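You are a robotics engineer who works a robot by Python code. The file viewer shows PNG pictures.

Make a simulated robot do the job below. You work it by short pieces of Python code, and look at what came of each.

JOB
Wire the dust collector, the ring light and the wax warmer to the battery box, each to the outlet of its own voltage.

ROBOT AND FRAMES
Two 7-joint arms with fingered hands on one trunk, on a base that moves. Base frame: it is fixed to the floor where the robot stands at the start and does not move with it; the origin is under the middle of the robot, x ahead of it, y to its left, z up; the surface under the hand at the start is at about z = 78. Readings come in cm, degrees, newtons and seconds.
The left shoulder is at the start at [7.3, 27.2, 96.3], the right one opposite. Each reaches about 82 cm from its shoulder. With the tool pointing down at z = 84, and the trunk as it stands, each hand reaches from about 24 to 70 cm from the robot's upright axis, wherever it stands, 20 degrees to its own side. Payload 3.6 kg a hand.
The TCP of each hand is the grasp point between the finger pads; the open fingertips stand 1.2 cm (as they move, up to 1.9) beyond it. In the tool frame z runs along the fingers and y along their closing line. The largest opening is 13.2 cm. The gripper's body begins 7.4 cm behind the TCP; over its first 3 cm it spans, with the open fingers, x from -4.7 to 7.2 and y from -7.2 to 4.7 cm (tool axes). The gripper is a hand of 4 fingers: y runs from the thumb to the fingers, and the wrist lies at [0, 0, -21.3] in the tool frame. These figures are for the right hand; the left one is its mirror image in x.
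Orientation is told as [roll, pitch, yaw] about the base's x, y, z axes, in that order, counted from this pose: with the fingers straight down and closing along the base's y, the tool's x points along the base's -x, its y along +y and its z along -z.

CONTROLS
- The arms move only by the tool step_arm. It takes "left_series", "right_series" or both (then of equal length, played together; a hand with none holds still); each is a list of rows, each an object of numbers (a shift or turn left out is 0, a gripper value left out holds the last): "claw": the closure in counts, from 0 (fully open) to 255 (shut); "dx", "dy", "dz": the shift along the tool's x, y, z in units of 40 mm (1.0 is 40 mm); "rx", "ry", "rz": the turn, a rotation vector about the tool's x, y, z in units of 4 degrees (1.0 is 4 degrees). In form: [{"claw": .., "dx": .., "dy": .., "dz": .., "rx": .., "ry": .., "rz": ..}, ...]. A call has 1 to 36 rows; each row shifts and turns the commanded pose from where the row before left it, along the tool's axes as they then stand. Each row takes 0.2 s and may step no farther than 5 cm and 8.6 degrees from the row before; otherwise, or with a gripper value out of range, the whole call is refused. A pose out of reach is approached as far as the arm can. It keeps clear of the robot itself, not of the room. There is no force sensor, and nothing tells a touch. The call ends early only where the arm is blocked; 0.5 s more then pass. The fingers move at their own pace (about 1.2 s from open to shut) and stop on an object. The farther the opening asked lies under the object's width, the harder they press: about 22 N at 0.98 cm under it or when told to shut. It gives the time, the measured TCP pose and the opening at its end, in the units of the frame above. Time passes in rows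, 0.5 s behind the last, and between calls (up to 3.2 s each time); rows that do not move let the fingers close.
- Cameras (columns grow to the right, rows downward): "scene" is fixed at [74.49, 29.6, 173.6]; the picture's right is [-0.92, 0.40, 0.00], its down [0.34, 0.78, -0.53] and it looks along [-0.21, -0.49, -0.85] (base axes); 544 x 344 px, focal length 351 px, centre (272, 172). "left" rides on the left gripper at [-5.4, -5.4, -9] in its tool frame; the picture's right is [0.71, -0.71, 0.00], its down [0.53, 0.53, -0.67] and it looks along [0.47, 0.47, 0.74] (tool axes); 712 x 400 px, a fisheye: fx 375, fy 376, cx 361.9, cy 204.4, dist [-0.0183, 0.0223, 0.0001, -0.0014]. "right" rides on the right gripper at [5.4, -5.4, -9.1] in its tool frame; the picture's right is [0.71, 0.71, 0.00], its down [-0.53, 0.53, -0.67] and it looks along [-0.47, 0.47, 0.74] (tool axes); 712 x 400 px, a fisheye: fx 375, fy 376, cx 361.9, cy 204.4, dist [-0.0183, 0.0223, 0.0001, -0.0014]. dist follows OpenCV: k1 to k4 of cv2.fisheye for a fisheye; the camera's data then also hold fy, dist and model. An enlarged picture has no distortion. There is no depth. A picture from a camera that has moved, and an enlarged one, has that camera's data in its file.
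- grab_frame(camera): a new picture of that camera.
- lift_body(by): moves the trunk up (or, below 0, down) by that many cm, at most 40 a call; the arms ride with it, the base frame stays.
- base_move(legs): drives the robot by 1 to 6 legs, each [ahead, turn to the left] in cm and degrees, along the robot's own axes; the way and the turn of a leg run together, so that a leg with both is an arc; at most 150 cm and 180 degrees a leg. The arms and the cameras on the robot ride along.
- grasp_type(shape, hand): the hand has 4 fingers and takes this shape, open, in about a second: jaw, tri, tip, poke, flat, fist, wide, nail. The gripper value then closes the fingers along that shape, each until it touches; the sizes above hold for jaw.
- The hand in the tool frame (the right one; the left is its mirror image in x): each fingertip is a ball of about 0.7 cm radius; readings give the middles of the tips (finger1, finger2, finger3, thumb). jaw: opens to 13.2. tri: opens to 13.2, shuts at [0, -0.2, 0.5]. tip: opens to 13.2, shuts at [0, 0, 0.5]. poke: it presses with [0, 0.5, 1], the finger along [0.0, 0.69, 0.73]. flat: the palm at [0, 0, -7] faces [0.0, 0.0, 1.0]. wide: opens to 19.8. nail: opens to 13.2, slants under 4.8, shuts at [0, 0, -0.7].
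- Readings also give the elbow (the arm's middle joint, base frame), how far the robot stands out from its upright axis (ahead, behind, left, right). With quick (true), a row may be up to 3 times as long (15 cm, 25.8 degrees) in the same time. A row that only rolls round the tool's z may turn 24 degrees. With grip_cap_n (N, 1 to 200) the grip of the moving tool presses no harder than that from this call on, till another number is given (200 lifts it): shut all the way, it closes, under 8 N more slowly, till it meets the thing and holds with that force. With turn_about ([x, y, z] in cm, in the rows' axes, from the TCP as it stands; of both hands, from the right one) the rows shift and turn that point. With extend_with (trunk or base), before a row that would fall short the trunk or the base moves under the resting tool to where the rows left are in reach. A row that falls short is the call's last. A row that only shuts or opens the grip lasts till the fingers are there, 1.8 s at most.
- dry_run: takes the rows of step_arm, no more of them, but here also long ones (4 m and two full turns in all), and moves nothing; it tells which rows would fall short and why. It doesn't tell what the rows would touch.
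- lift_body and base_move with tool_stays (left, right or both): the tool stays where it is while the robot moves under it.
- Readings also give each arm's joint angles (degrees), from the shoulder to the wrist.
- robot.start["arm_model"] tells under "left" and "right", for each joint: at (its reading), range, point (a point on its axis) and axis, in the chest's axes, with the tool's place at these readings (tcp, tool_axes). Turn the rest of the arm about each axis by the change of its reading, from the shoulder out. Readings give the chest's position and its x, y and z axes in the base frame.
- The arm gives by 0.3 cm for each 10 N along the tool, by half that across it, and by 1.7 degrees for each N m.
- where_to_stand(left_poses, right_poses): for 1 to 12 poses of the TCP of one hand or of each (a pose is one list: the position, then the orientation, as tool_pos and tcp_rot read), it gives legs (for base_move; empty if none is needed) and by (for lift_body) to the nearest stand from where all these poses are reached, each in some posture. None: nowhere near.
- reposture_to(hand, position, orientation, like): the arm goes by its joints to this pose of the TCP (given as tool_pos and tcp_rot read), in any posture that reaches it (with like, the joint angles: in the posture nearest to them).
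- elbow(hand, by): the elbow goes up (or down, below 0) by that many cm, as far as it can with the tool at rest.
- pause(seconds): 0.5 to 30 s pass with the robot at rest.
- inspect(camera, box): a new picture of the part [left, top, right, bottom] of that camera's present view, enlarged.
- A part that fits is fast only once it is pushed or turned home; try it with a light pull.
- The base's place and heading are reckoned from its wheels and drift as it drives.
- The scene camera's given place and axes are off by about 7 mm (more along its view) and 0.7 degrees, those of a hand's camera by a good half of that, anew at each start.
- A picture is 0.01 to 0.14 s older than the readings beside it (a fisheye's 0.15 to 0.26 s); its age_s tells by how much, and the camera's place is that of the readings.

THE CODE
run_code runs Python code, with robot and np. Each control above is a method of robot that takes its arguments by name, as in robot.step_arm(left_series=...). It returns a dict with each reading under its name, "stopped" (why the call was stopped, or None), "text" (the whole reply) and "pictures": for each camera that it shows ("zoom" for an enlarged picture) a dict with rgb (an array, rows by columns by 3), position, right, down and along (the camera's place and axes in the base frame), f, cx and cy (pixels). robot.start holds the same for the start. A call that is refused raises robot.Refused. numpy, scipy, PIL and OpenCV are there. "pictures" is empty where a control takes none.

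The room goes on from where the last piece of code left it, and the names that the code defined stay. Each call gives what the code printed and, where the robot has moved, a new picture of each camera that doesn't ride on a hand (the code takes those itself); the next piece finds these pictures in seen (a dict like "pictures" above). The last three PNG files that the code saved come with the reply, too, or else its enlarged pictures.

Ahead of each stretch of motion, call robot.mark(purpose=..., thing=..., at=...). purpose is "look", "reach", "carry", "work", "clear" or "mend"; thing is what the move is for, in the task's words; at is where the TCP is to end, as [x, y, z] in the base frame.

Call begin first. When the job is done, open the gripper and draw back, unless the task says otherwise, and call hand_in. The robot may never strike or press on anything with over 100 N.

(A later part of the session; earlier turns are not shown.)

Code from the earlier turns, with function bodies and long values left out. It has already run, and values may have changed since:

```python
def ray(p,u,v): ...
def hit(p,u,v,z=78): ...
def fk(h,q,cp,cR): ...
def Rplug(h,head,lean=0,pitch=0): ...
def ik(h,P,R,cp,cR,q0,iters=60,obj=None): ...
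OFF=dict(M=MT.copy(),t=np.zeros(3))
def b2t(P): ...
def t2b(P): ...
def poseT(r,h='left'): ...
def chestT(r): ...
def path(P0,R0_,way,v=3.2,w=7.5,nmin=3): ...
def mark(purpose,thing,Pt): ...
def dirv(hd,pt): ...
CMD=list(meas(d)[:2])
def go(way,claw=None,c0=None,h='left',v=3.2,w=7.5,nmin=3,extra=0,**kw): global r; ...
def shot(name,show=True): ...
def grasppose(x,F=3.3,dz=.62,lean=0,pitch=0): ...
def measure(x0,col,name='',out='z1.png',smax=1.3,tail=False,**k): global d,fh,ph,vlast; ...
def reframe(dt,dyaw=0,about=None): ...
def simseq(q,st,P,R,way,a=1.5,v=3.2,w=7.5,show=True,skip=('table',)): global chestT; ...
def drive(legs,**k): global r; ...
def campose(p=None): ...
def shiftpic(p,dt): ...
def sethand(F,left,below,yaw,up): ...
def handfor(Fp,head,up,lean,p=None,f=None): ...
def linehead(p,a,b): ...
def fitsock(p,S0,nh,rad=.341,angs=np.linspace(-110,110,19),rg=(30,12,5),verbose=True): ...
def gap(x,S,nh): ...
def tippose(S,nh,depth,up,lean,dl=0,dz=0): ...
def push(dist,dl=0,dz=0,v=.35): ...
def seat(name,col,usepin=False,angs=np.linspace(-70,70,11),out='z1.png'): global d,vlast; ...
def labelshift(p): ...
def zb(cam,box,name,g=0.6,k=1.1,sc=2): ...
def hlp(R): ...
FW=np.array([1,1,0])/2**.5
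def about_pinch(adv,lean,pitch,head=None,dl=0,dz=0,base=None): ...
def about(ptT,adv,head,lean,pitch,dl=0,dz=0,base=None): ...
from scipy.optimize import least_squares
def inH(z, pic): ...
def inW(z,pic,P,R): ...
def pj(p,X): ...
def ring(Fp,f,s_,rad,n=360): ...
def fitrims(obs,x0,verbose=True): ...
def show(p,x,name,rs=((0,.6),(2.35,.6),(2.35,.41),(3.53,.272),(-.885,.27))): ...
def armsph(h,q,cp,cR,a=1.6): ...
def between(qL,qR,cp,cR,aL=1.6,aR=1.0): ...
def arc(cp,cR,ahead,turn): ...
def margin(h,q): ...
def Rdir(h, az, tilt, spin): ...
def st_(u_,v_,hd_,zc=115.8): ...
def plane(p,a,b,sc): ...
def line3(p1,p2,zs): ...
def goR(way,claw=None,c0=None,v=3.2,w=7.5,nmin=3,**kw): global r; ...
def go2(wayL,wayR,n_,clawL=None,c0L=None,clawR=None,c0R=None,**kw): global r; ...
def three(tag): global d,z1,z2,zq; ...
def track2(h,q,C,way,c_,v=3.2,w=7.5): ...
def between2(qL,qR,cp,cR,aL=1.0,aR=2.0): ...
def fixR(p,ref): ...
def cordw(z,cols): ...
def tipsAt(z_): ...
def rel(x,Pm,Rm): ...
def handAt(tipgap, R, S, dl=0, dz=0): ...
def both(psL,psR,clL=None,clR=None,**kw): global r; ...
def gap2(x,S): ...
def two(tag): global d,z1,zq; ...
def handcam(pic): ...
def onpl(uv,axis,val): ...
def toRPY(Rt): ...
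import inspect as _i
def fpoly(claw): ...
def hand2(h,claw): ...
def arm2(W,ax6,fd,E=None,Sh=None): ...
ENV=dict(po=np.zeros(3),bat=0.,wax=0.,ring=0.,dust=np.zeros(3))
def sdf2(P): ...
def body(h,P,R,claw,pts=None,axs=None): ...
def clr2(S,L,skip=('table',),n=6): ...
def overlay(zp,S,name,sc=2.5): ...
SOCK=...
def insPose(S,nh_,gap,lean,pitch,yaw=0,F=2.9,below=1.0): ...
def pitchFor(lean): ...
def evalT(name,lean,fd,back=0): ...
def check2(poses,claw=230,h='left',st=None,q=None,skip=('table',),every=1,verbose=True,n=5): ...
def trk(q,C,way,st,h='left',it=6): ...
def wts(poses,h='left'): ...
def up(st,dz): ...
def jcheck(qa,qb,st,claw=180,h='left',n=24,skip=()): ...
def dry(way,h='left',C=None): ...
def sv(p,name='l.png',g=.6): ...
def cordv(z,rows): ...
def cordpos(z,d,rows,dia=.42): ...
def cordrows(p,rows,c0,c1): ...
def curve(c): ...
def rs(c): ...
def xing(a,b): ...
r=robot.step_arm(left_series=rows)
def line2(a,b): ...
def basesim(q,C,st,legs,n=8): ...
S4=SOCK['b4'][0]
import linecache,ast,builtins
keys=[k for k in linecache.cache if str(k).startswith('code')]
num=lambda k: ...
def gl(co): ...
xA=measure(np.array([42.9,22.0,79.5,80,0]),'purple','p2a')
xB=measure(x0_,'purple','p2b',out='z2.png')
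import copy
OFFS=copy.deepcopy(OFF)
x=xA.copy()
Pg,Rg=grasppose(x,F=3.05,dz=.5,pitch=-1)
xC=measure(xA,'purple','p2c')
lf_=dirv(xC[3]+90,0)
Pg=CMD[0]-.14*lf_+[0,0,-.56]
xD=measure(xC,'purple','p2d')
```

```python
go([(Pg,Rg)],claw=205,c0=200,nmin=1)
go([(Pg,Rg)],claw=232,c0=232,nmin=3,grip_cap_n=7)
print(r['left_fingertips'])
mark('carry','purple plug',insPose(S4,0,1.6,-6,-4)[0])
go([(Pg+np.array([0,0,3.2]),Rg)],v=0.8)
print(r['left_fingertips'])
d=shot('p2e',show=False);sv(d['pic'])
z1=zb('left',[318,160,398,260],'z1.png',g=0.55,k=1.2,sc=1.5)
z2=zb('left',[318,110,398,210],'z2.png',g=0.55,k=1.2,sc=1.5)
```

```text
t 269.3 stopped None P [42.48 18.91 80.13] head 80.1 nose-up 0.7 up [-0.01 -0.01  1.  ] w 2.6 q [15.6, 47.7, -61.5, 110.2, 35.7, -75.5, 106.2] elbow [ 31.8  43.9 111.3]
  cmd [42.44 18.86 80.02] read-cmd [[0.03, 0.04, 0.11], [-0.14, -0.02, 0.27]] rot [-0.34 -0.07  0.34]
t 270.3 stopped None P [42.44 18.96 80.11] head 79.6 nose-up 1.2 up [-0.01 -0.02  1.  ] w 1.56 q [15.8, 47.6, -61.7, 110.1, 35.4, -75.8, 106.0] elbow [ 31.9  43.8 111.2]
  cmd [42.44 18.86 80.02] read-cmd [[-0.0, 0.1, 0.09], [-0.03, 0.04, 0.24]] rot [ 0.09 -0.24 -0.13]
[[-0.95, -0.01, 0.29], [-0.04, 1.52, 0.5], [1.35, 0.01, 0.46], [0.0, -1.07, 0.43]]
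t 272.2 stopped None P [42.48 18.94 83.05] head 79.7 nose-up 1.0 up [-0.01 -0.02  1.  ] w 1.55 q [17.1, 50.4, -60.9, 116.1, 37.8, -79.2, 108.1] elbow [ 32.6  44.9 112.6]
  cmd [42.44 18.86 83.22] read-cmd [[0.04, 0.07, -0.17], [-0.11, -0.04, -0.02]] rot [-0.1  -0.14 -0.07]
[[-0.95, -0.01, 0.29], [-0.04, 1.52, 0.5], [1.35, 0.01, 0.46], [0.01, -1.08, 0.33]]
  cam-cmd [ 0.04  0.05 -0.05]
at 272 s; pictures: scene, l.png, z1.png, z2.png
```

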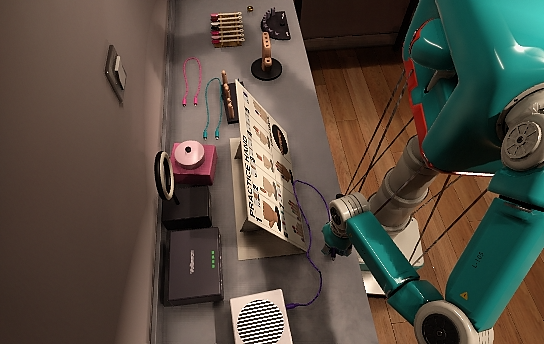

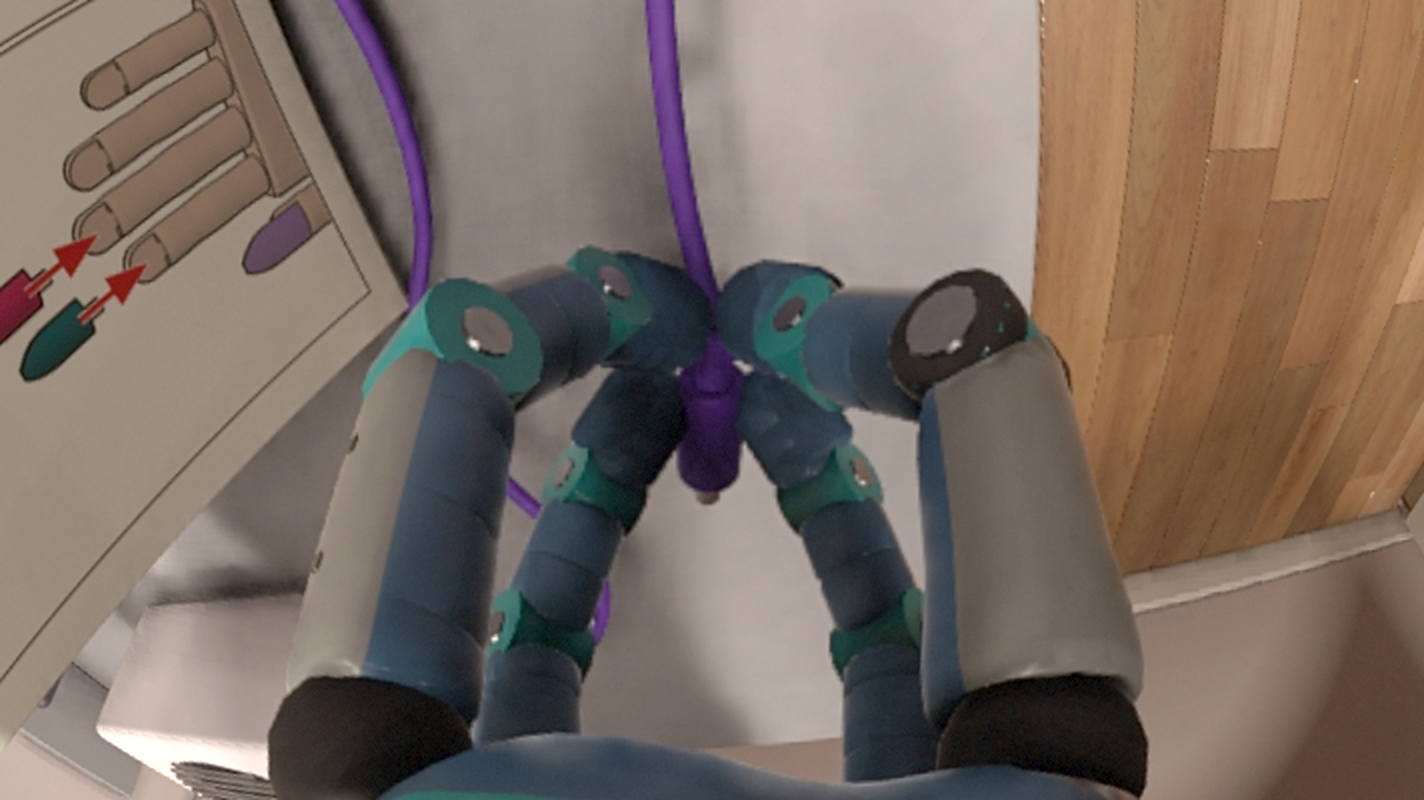

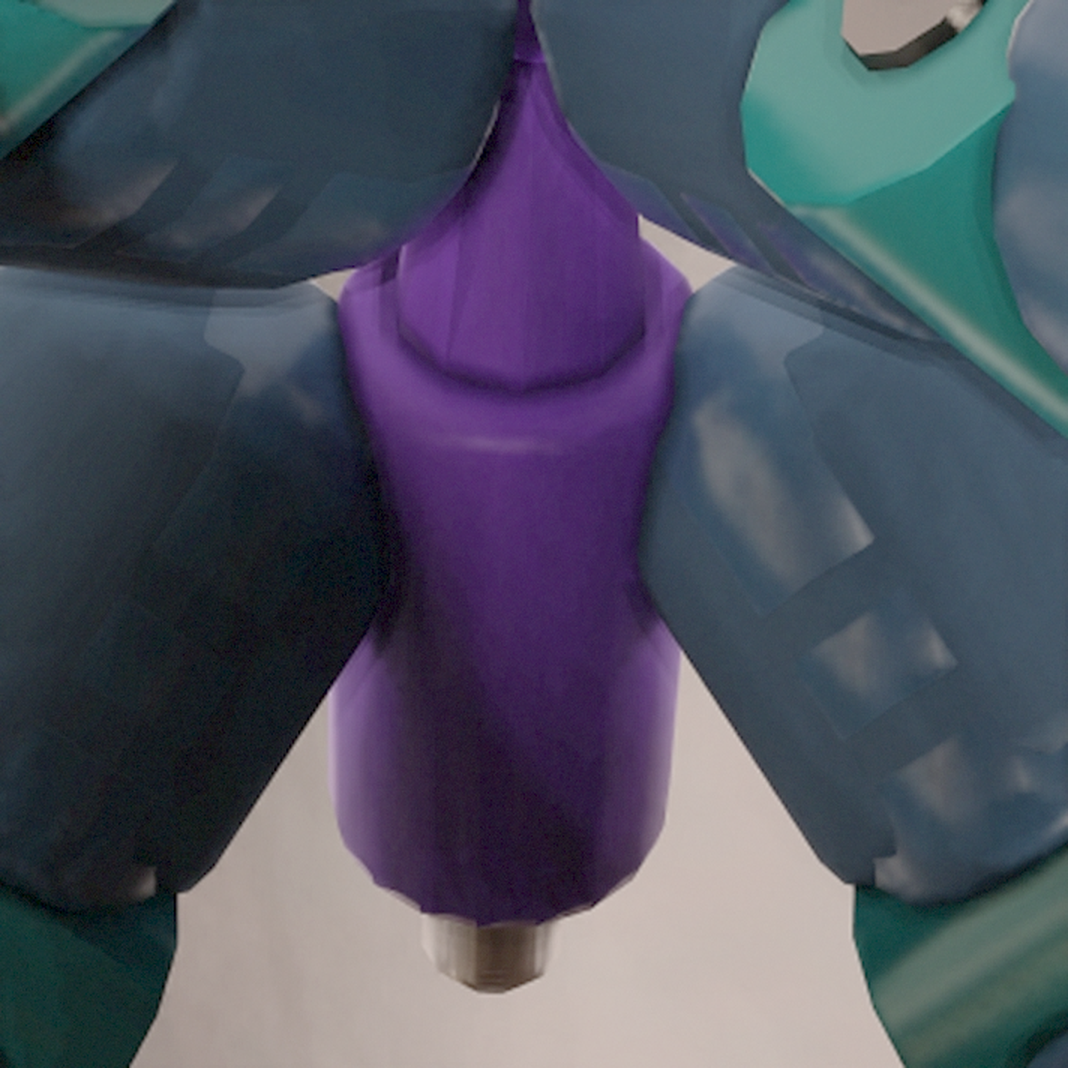

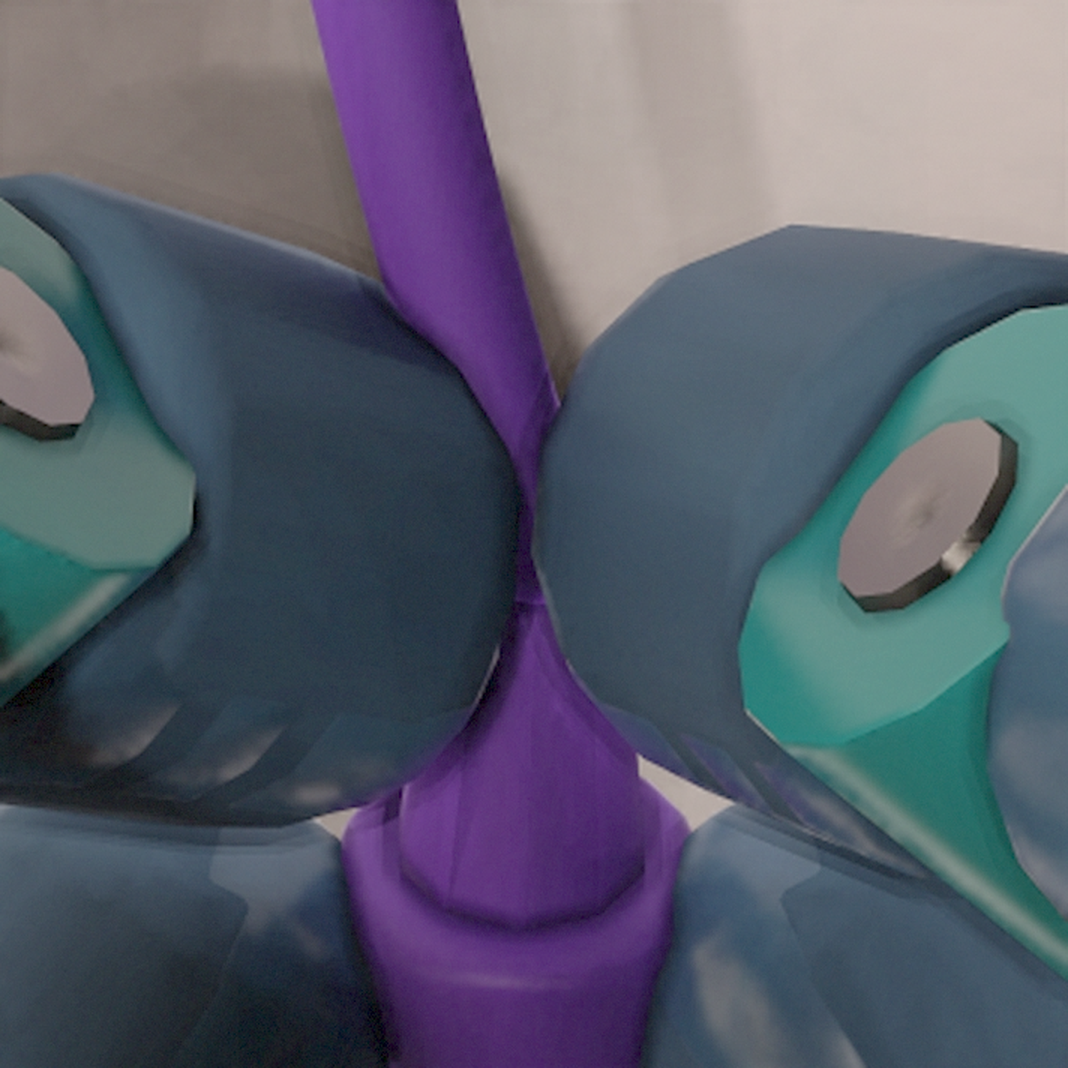

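```python
def fitHand(z,d,front,base,pin=None,sides=None,x0=None,name='z1.png'):
    """points in 1.5x px; fit in the world frame of the commanded pose"""
    A=inW(z,d['pic'],*d['cmd']);Pm,Rm=d['cmd'];hd=hlp(Rm)[0]
    if x0 is None:
        f_=Rm@FW;x0=np.r_[Pm+Rm@(FW*2.95+[0,0,.9]),np.degrees(np.arctan2(f_[1],f_[0])),np.degrees(np.arcsin(f_[2]))]
    def res(x):
        f=dirv(x[3],x[4]);o=[]
        for s_,rad,pts in((0,.6,front),(2.35,.41,base)):
            C=pj(A,ring(x[:3],f,s_,rad,1440))*1.5
            o+=[np.min(np.linalg.norm(C-np.array(q_),axis=1)) for q_ in pts]
        if sides is not None:
            for q_ in sides:
                rr=ray(A,q_[0]/1.5,q_[1]/1.5);n=np.cross(rr,f);n/=np.linalg.norm(n);o.append((abs((x[:3]-A['position'])@n)-.6)*270)
        return np.array(o)
    s=least_squares(res,x0,x_scale=[.1,.1,.1,2,2],loss='soft_l1',f_scale=3);x=s.x;print(x.round(2),np.round(s.fun,0))
    show(A,x,name);return x,rel(x,Pm,Rm),A
x,(ph,fh),A=fitHand(z1,d,[(340,830),(375,882),(425,912),(490,926),(560,916),(630,878),(665,822)],[(400,320),(440,370),(480,385),(527,390),(570,382),(610,370),(645,325)],sides=[(331,720),(331,780),(678,680),(672,760)])
```

```text
[43.07 21.87 82.39 77.39 -0.64] [2. 1. 1. 1. 1. 2. 0. 5. 1. 1. 0. 2. 2. 2. 1. 1. 1. 1.]
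in hand F 3.06 left -0.08 below 0.88 yaw -2.4 up -1.6
at 272 s; pictures: z1.png
```

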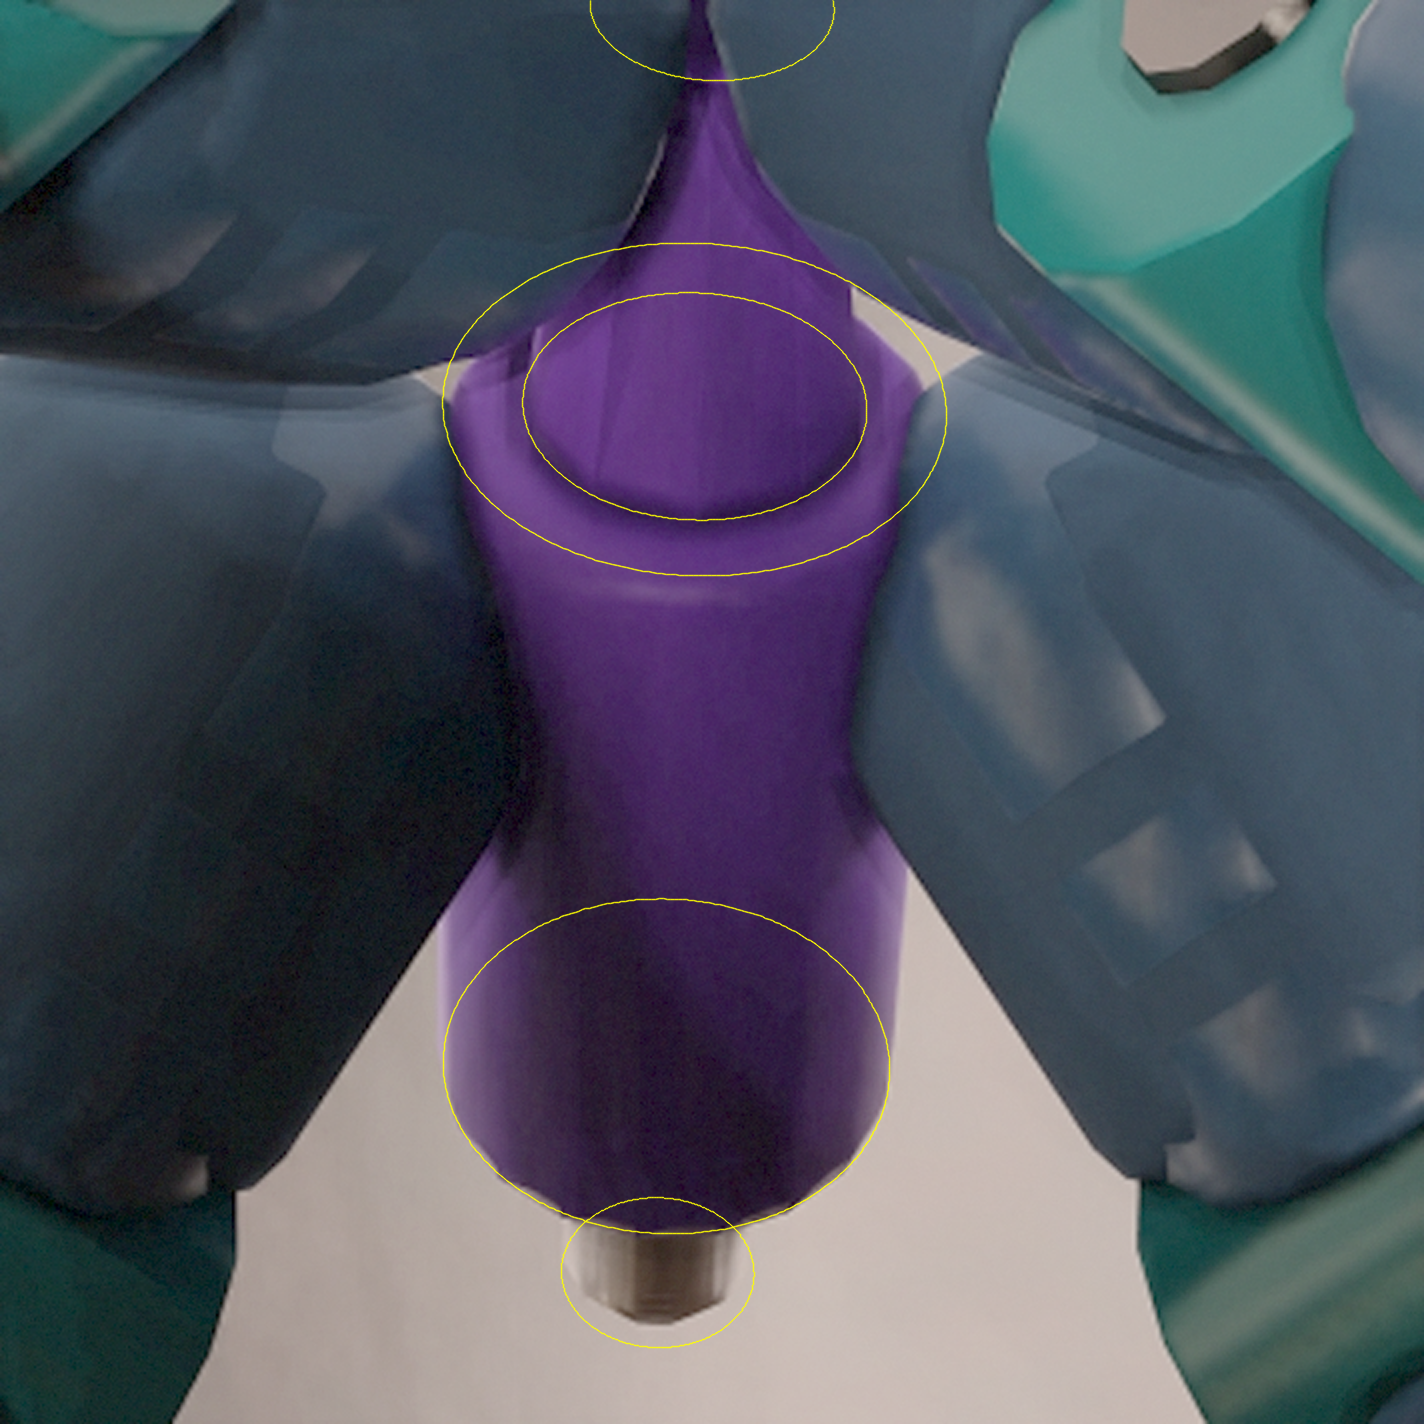

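```python
way=[((44.5,23.5,87.5),Rplug('left',62,0,-1)),((52,26,88),Rplug('left',25,-1,-2)),((63.3,26.0,85.6),Rplug('left',2.4,-6,-4))]
qs,w,em,mg=check2(path(*CMD,way,2.4,6),228)
if w[0][0]>1.0 and em<.1:
    go(way,v=2.4,w=6);print(r['left_fingertips'],'reach' in r['text'])
    d=shot('p2f',show=False);dF=d;sv(d['pic'])
    z1=zb('left',[318,170,398,270],'z1.png',g=0.5,k=1.2,sc=1.5)
    zs=zb('scene',[160,200,340,344],'z3.png',.6,1.1,2.5)
```

```text
rows 16 ikerr 0.0 margin 22 q [ 44.  52. -70.  81.  61. -67.   9.] j4 min/max 81.0 122.0 elbow [ 43.  41. 120.] [(1.48, ('dust', 'knuck'), 15), (1.59, ('dust', 'fing'), 15), (2.06, ('poster', 'palm'), 15), (2.07, ('poster', 'wrist'), 15), (2.61, ('poster', 'knuck'), 12)]
t 275.7 stopped None P [63.31 26.2  85.4 ] head 2.1 nose-up 3.9 up [-0.06 -0.1   0.99] w 1.56 q [43.9, 52.4, -69.8, 81.2, 61.3, -67.1, 9.0] elbow [ 42.7  41.6 119.9]
  cmd [63.3 26.  85.6] read-cmd [[0.01, 0.2, -0.2], [-0.04, 0.1, -0.1]] rot [-0.14  0.15  0.11]
[[-0.95, -0.01, 0.29], [-0.04, 1.52, 0.5], [1.35, 0.01, 0.46], [0.01, -1.08, 0.33]] False
  cam-cmd [ 0.07  0.09 -0.11]
at 276 s; pictures: scene, l.png, z1.png, z3.png
```

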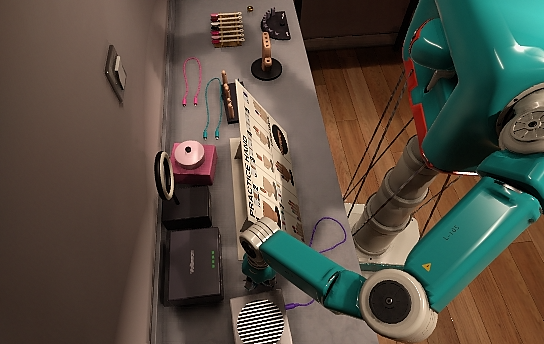

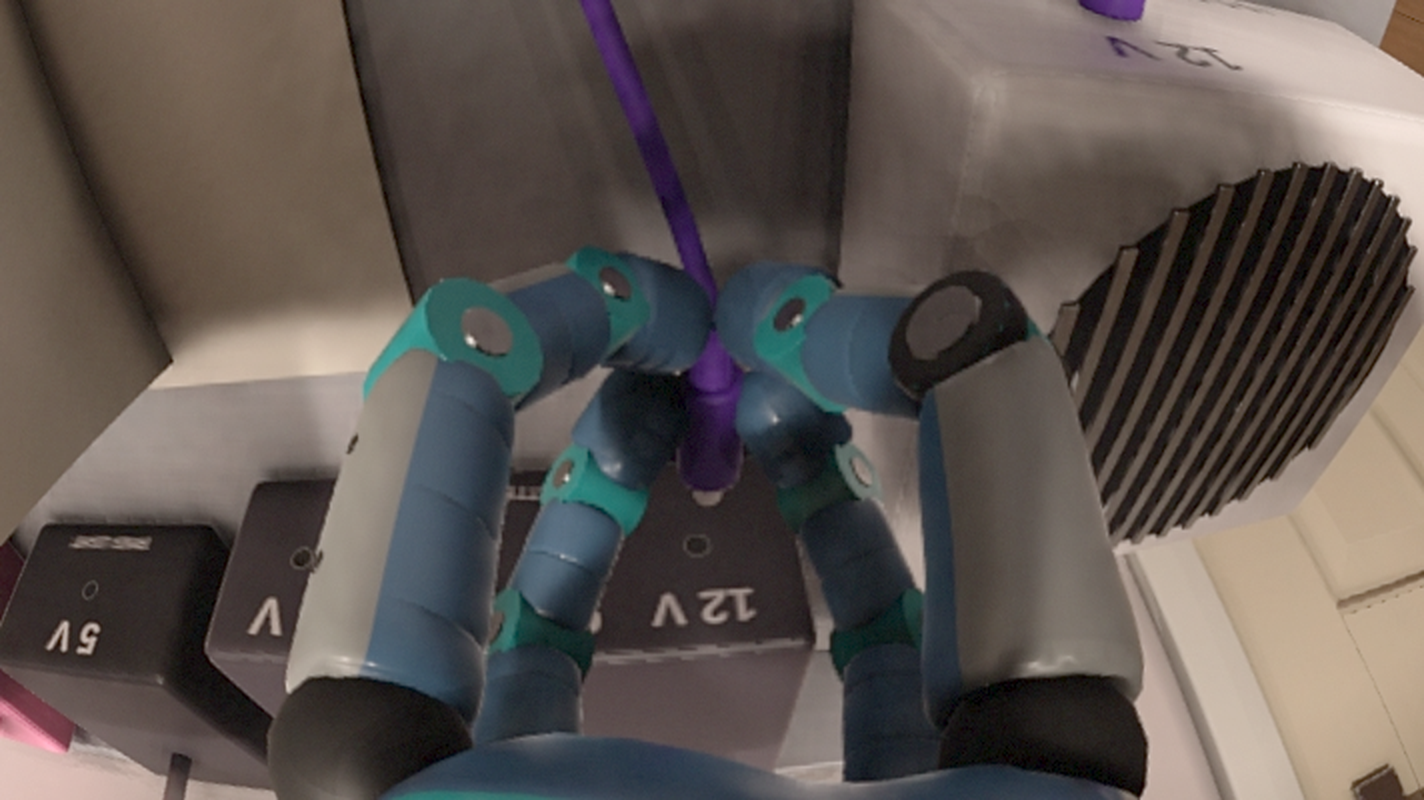

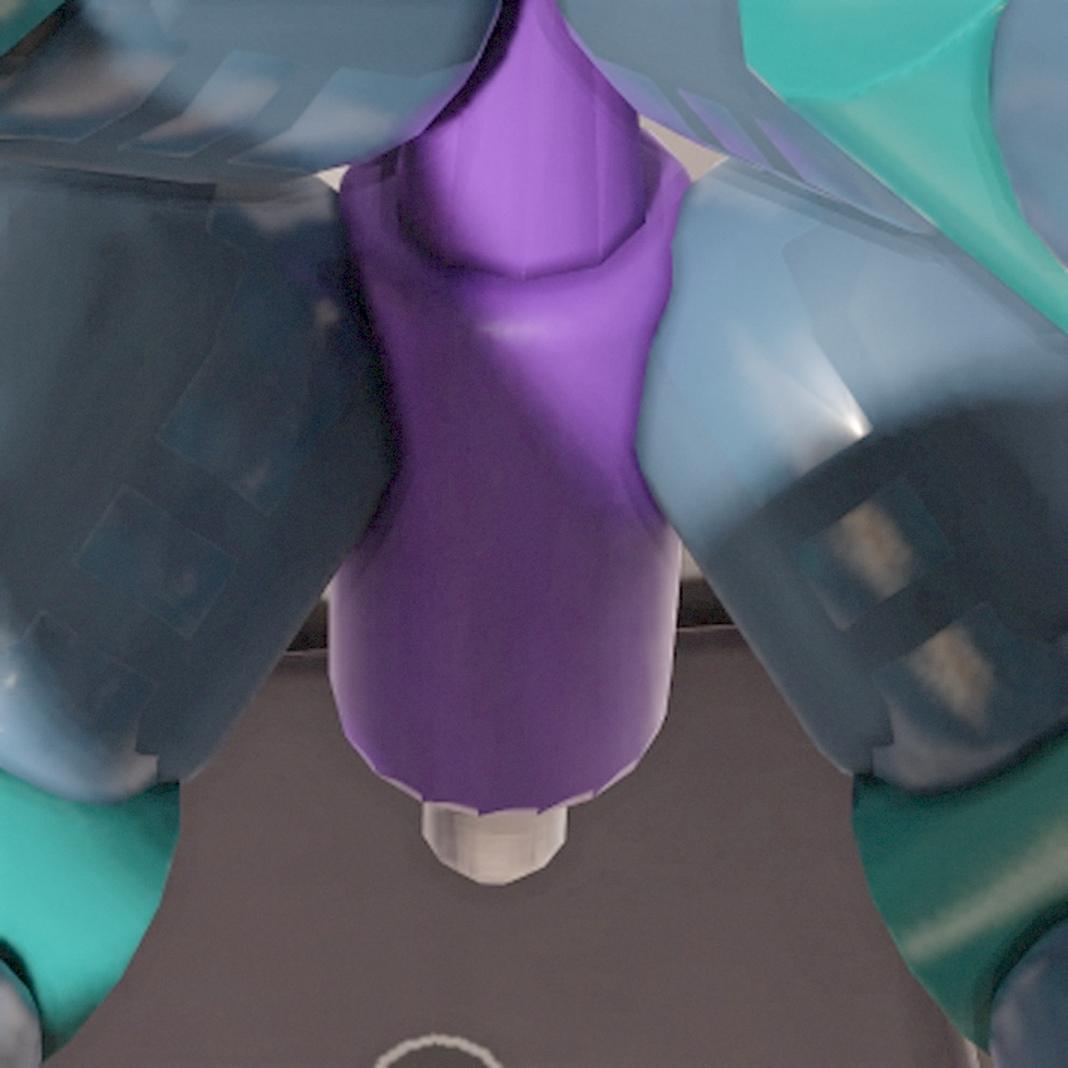

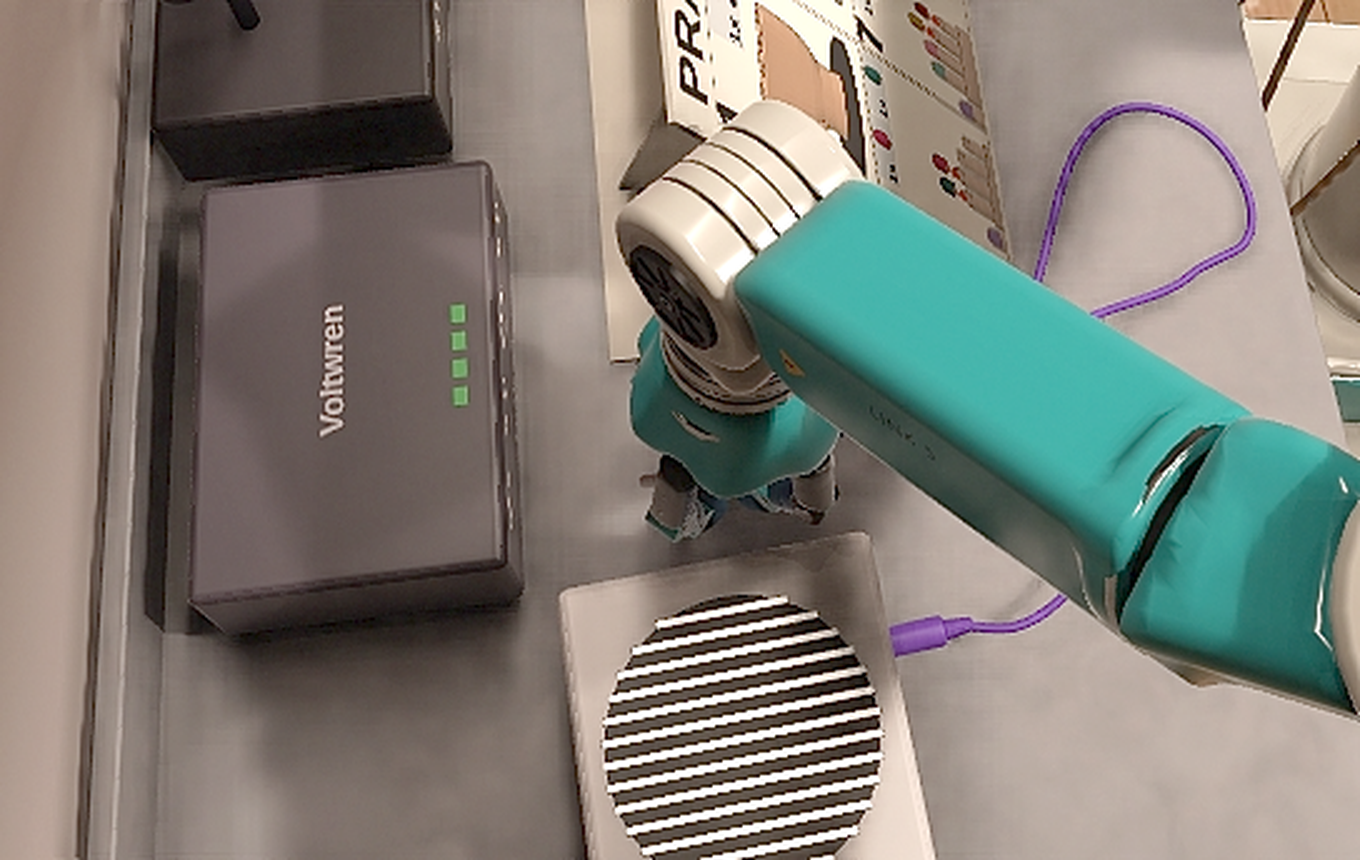

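```python
z4=zb('left',[310,240,410,340],'z1.png',g=0.5,k=1.2,sc=1.5);A4=inW(z4,dF['pic'],*dF['cmd'])
z5=zb('left',[10,230,170,350],'z2.png',g=0.5,k=1.2,sc=1.5);A5=inW(z5,dF['pic'],*dF['cmd'])
v=dF['v']
print('b4',hit(v,697/2,545/2,82.25),'b1',hit(v,302/2,559/2,82.25),'ring',hit(v,91/2,590/2,82.25))
print('dust side bottom',hit(v,852/2,20/2,78.9),hit(v,841/2,270/2,78.9))
print('dust top edge',hit(v,990/2,85/2,85.4),hit(v,960/2,260/2,85.4))
print('plate edge',hit(v,345/2,10/2,79.1),hit(v,410/2,290/2,79.1),'rear',hit(v,150/2,388/2,79.1),hit(v,360/2,372/2,79.1),'strut foot',hit(v,173/2,360/2,79.1))
```

```text
b4 [72.99 26.22 82.25] b1 [73.04 14.32 82.25] ring [75.36  3.67 82.25]
dust side bottom [59.65 29.47 78.9 ] [66.19 30.07 78.9 ]
dust top edge [58.52 29.47 85.4 ] [61.35 29.68 85.4 ]
plate edge [58.86 19.14 79.1 ] [66.02 19.23 79.1 ] rear [68.61  9.63 79.1 ] [68.62 17.1  79.1 ] strut foot [67.61 11.11 79.1 ]
at 276 s; pictures: z1.png, z2.png
```

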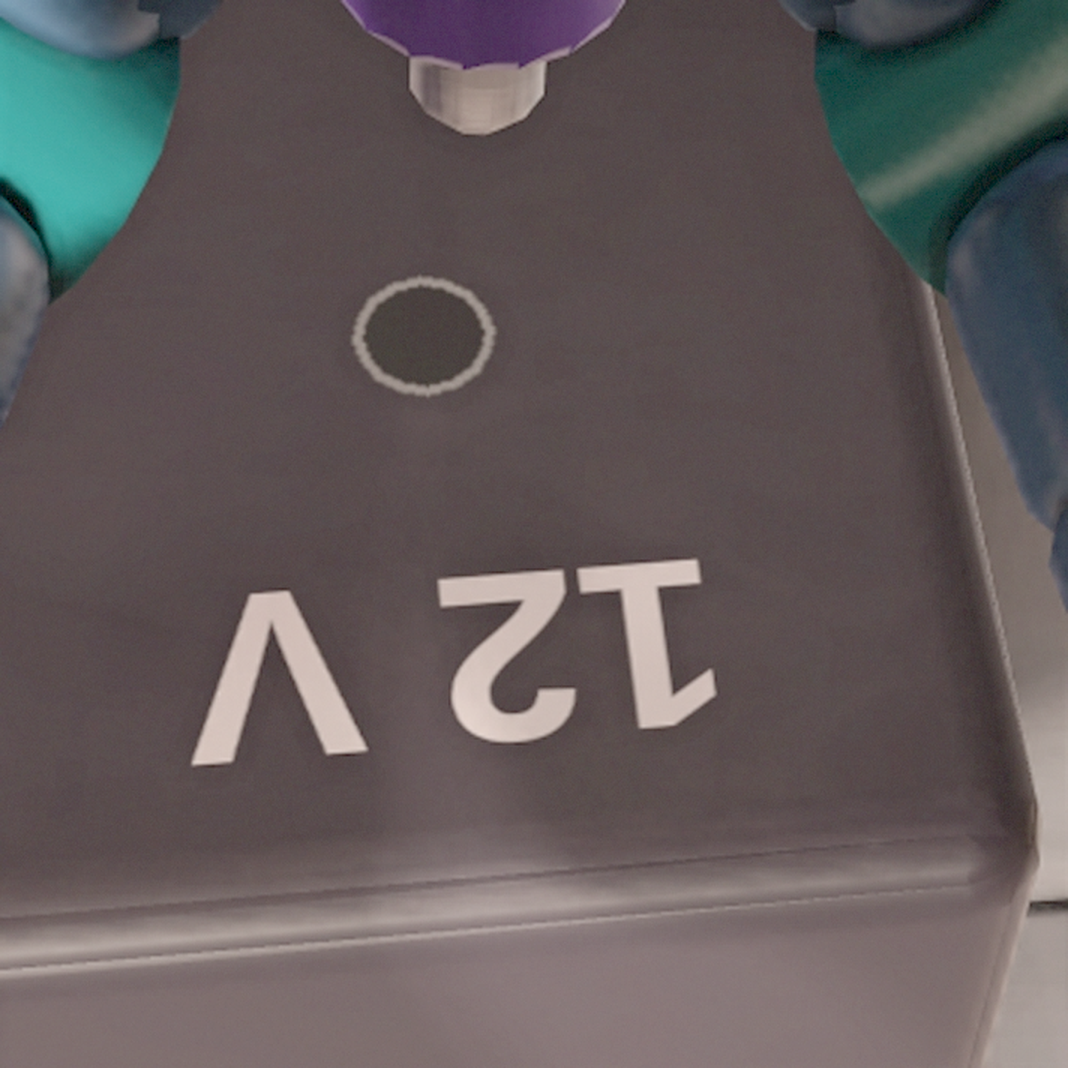

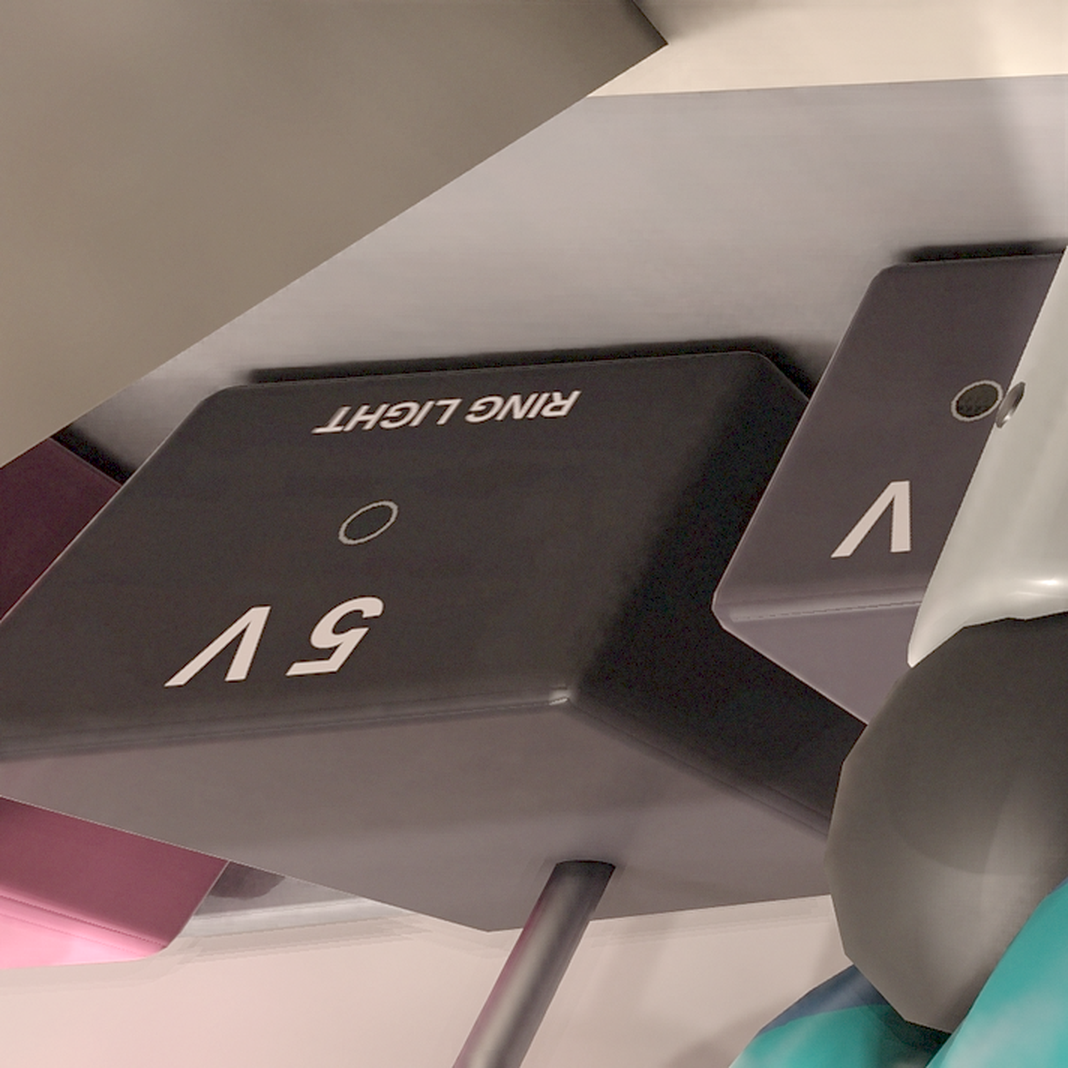

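```python
k=1.5
print('head',linehead(A4,(0/k,920/k),(960/k,838/k)),linehead(A4,(0,970/k),(970/k,885/k)),linehead(A4,(440/k,581/k),(698/k,559/k)))
S4=hit(A4,424/k,336/k,82.25);print(S4)
def onface(A,px,S,nh_):
    n=dirv(nh_,0);dd=ray(A,*px);return A['position']+dd*((S-A['position'])@n)/(dd@n)
for px in((352,336),(496,336),(424,276),(424,396),(424,884),(424,933),(1035,820)): print(px,onface(A4,(px[0]/k,px[1]/k),S4,0).round(2))
Sb1=hit(A5,977/k,401/k,82.25);Sr=hit(A5,368/k,523/k,82.25);print(Sb1,Sr,'ring head',linehead(A5,(0,755/k),(550/k,702/k)),linehead(A5,(230/k,387/k),(740/k,351/k)))
print('ring corners',onface(A5,(205/k,397/k),Sr,0).round(2),onface(A5,(570/k,700/k),Sr,0).round(2),'bat corner',onface(A5,(715/k,605/k),Sb1,0).round(2))
```

```text
head -0.37301829644892687 -0.2827135982545143 0.632923550262209
[73.06 26.26 82.25]
(352, 336) [73.06 25.86 82.22]
(496, 336) [73.06 26.66 82.28]
(424, 276) [73.06 26.29 81.85]
(424, 396) [73.06 26.22 82.64]
(424, 884) [73.06 25.97 85.46]
(424, 933) [73.06 25.95 85.71]
(1035, 820) [73.06 29.09 85.41]
[73.05 14.33 82.25] [75.43  3.56 82.25] ring head 0.17185376091562857 0.42003185282259214
ring corners [75.43 -0.89 79.38] [75.43  8.46 85.63] bat corner [73.05 11.72 85.43]
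at 276 s; pictures: none, as the robot has not moved
```

```python
src=_i.getsource(sdf2).replace("[72.95,11.1,78],[86,29.0,85.4]","[73.05,11.7,78],[86.1,29.1,85.55]").replace("[75.55,-1.7,78],[88.3,7.8,85.4]","[75.43,-.9,78],[88.3,8.5,85.55]").replace("[74.25,-10.8,0]","[74.25,-10.4,0]").replace("[12.95,14,85.4]","[12.95,14,85.5]")
SDF2SRC=src;exec(src,globals());ENV['po']=np.array([0,.35,0]);nh=0.
SOCK.update(b4=(S4,0,'bat'),b1=(Sb1,0,'bat'),ring=(Sr,0,'ringb'),b2=(Sb1*2/3+S4/3,0,'bat'),wax=(np.array([74.25,-10.4,82.25]),-10,'wax'))
for lean in(-2,-4,-6,-8):
    for gap,pt,cl in((1.5,-3,228),(.6,-6,228),(0,-10,228),(0,-10,205)):
        P,R=insPose(S4,0,gap,lean,pt,yaw=2.4,F=3.0);q,e=ik('left',P,R,*chestT(r),r['left_joint angles']);_,_,pts,axs=fk('left',q,*chestT(r))
        print(lean,gap,pt,cl,clr2(*body('left',P,R,cl,pts,axs),n=5))
```

```text
-2 1.5 -3 228 [(0.53, 'dust', 'knuck'), (0.73, 'dust', 'fing'), (1.02, 'bat', 'knuck'), (1.27, 'bat', 'fing'), (3.01, 'poster', 'wrist')]
-2 0.6 -6 228 [(0.43, 'dust', 'knuck'), (0.55, 'bat', 'knuck'), (0.68, 'dust', 'fing'), (0.71, 'bat', 'fing'), (2.63, 'poster', 'wrist')]
-2 0 -10 228 [(0.39, 'dust', 'knuck'), (0.42, 'bat', 'fing'), (0.49, 'bat', 'knuck'), (0.61, 'dust', 'fing'), (1.82, 'poster', 'wrist')]
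-2 0 -10 205 [(0.12, 'dust', 'knuck'), (0.15, 'bat', 'fing'), (0.28, 'bat', 'knuck'), (0.37, 'dust', 'fing'), (1.82, 'poster', 'wrist')]
-4 1.5 -3 228 [(0.7, 'dust', 'knuck'), (0.9, 'dust', 'fing'), (0.97, 'bat', 'knuck'), (1.22, 'bat', 'fing'), (2.41, 'poster', 'wrist')]
-4 0.6 -6 228 [(0.49, 'bat', 'knuck'), (0.61, 'dust', 'knuck'), (0.67, 'bat', 'fing'), (0.84, 'dust', 'fing'), (2.01, 'poster', 'wrist')]
-4 0 -10 228 [(0.4, 'bat', 'fing'), (0.4, 'bat', 'knuck'), (0.52, 'dust', 'knuck'), (0.76, 'dust', 'fing'), (1.09, 'poster', 'wrist')]
-4 0 -10 205 [(0.13, 'bat', 'fing'), (0.28, 'bat', 'knuck'), (0.28, 'dust', 'knuck'), (0.52, 'dust', 'fing'), (1.09, 'poster', 'wrist')]
-6 1.5 -3 228 [(0.88, 'dust', 'knuck'), (0.93, 'bat', 'knuck'), (1.07, 'dust', 'fing'), (1.18, 'bat', 'fing'), (1.85, 'poster', 'wrist')]
-6 0.6 -6 228 [(0.44, 'bat', 'knuck'), (0.6, 'bat', 'fing'), (0.78, 'dust', 'knuck'), (1.0, 'dust', 'fing'), (1.44, 'poster', 'wrist')]
-6 0 -10 228 [(0.31, 'bat', 'knuck'), (0.35, 'bat', 'fing'), (0.42, 'poster', 'wrist'), (0.66, 'dust', 'knuck'), (0.9, 'dust', 'fing')]
-6 0 -10 205 [(0.12, 'bat', 'fing'), (0.27, 'bat', 'knuck'), (0.42, 'poster', 'wrist'), (0.46, 'dust', 'knuck'), (0.68, 'dust', 'fing')]
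-8 1.5 -3 228 [(0.89, 'bat', 'knuck'), (1.05, 'dust', 'knuck'), (1.14, 'bat', 'fing'), (1.23, 'dust', 'fing'), (1.34, 'poster', 'wrist')]
-8 0.6 -6 228 [(0.35, 'bat', 'knuck'), (0.54, 'bat', 'fing'), (0.93, 'poster', 'wrist'), (0.95, 'dust', 'knuck'), (1.17, 'dust', 'fing')]
-8 0 -10 228 [(-0.06, 'poster', 'wrist'), (0.21, 'bat', 'knuck'), (0.31, 'bat', 'fing'), (0.81, 'dust', 'knuck'), (1.05, 'dust', 'fing')]
-8 0 -10 205 [(-0.06, 'poster', 'wrist'), (0.09, 'bat', 'fing'), (0.27, 'bat', 'knuck'), (0.63, 'dust', 'knuck'), (0.84, 'dust', 'fing')]
at 276 s; pictures: none, as the robot has not moved
```

```python
R4=Rplug('left',2.4,-3,-4)
Pa=handAt(.9,R4,S4,0,.35);print(Pa)
qs,w,em,mg=check2(path(*CMD,[(Pa,R4)],1.3),228)
go([(Pa,R4)],v=1.3)
d=shot('p2g',show=False);dG=d
z1=zb('left',[318,190,398,290],'z1.png',g=0.5,k=1.2,sc=1.5);AG=inW(z1,d['pic'],*d['cmd'])
zs=zb('scene',[205,255,265,305],'z3.png',.55,1.2,2.5)
```

```text
[68.16 26.17 83.23]
rows 7 ikerr 0.0 margin 48 q [ 46.  45. -68.  61.  67. -62.  -4.] j4 min/max 61.0 80.0 elbow [ 45.  37. 118.] [(0.53, ('poster', 'wrist'), 2), (0.58, ('dust', 'knuck'), 6), (0.77, ('dust', 'fing'), 6), (1.39, ('bat', 'knuck'), 6), (1.65, ('bat', 'fing'), 6)]
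t 277.5 stopped None P [68.29 26.29 83.21] head 2.4 nose-up 3.8 up [-0.06 -0.06  1.  ] w 1.56 q [45.9, 44.3, -67.8, 61.3, 66.4, -62.1, -4.4] elbow [ 44.4  37.4 118.4]
  cmd [68.16 26.17 83.23] read-cmd [[0.13, 0.12, -0.02], [-0.05, 0.08, -0.06]] rot [0.27 0.13 0.18]
  cam-cmd [ 0.07 -0.03 -0.07]
at 278 s; pictures: scene, z1.png, z3.png
```

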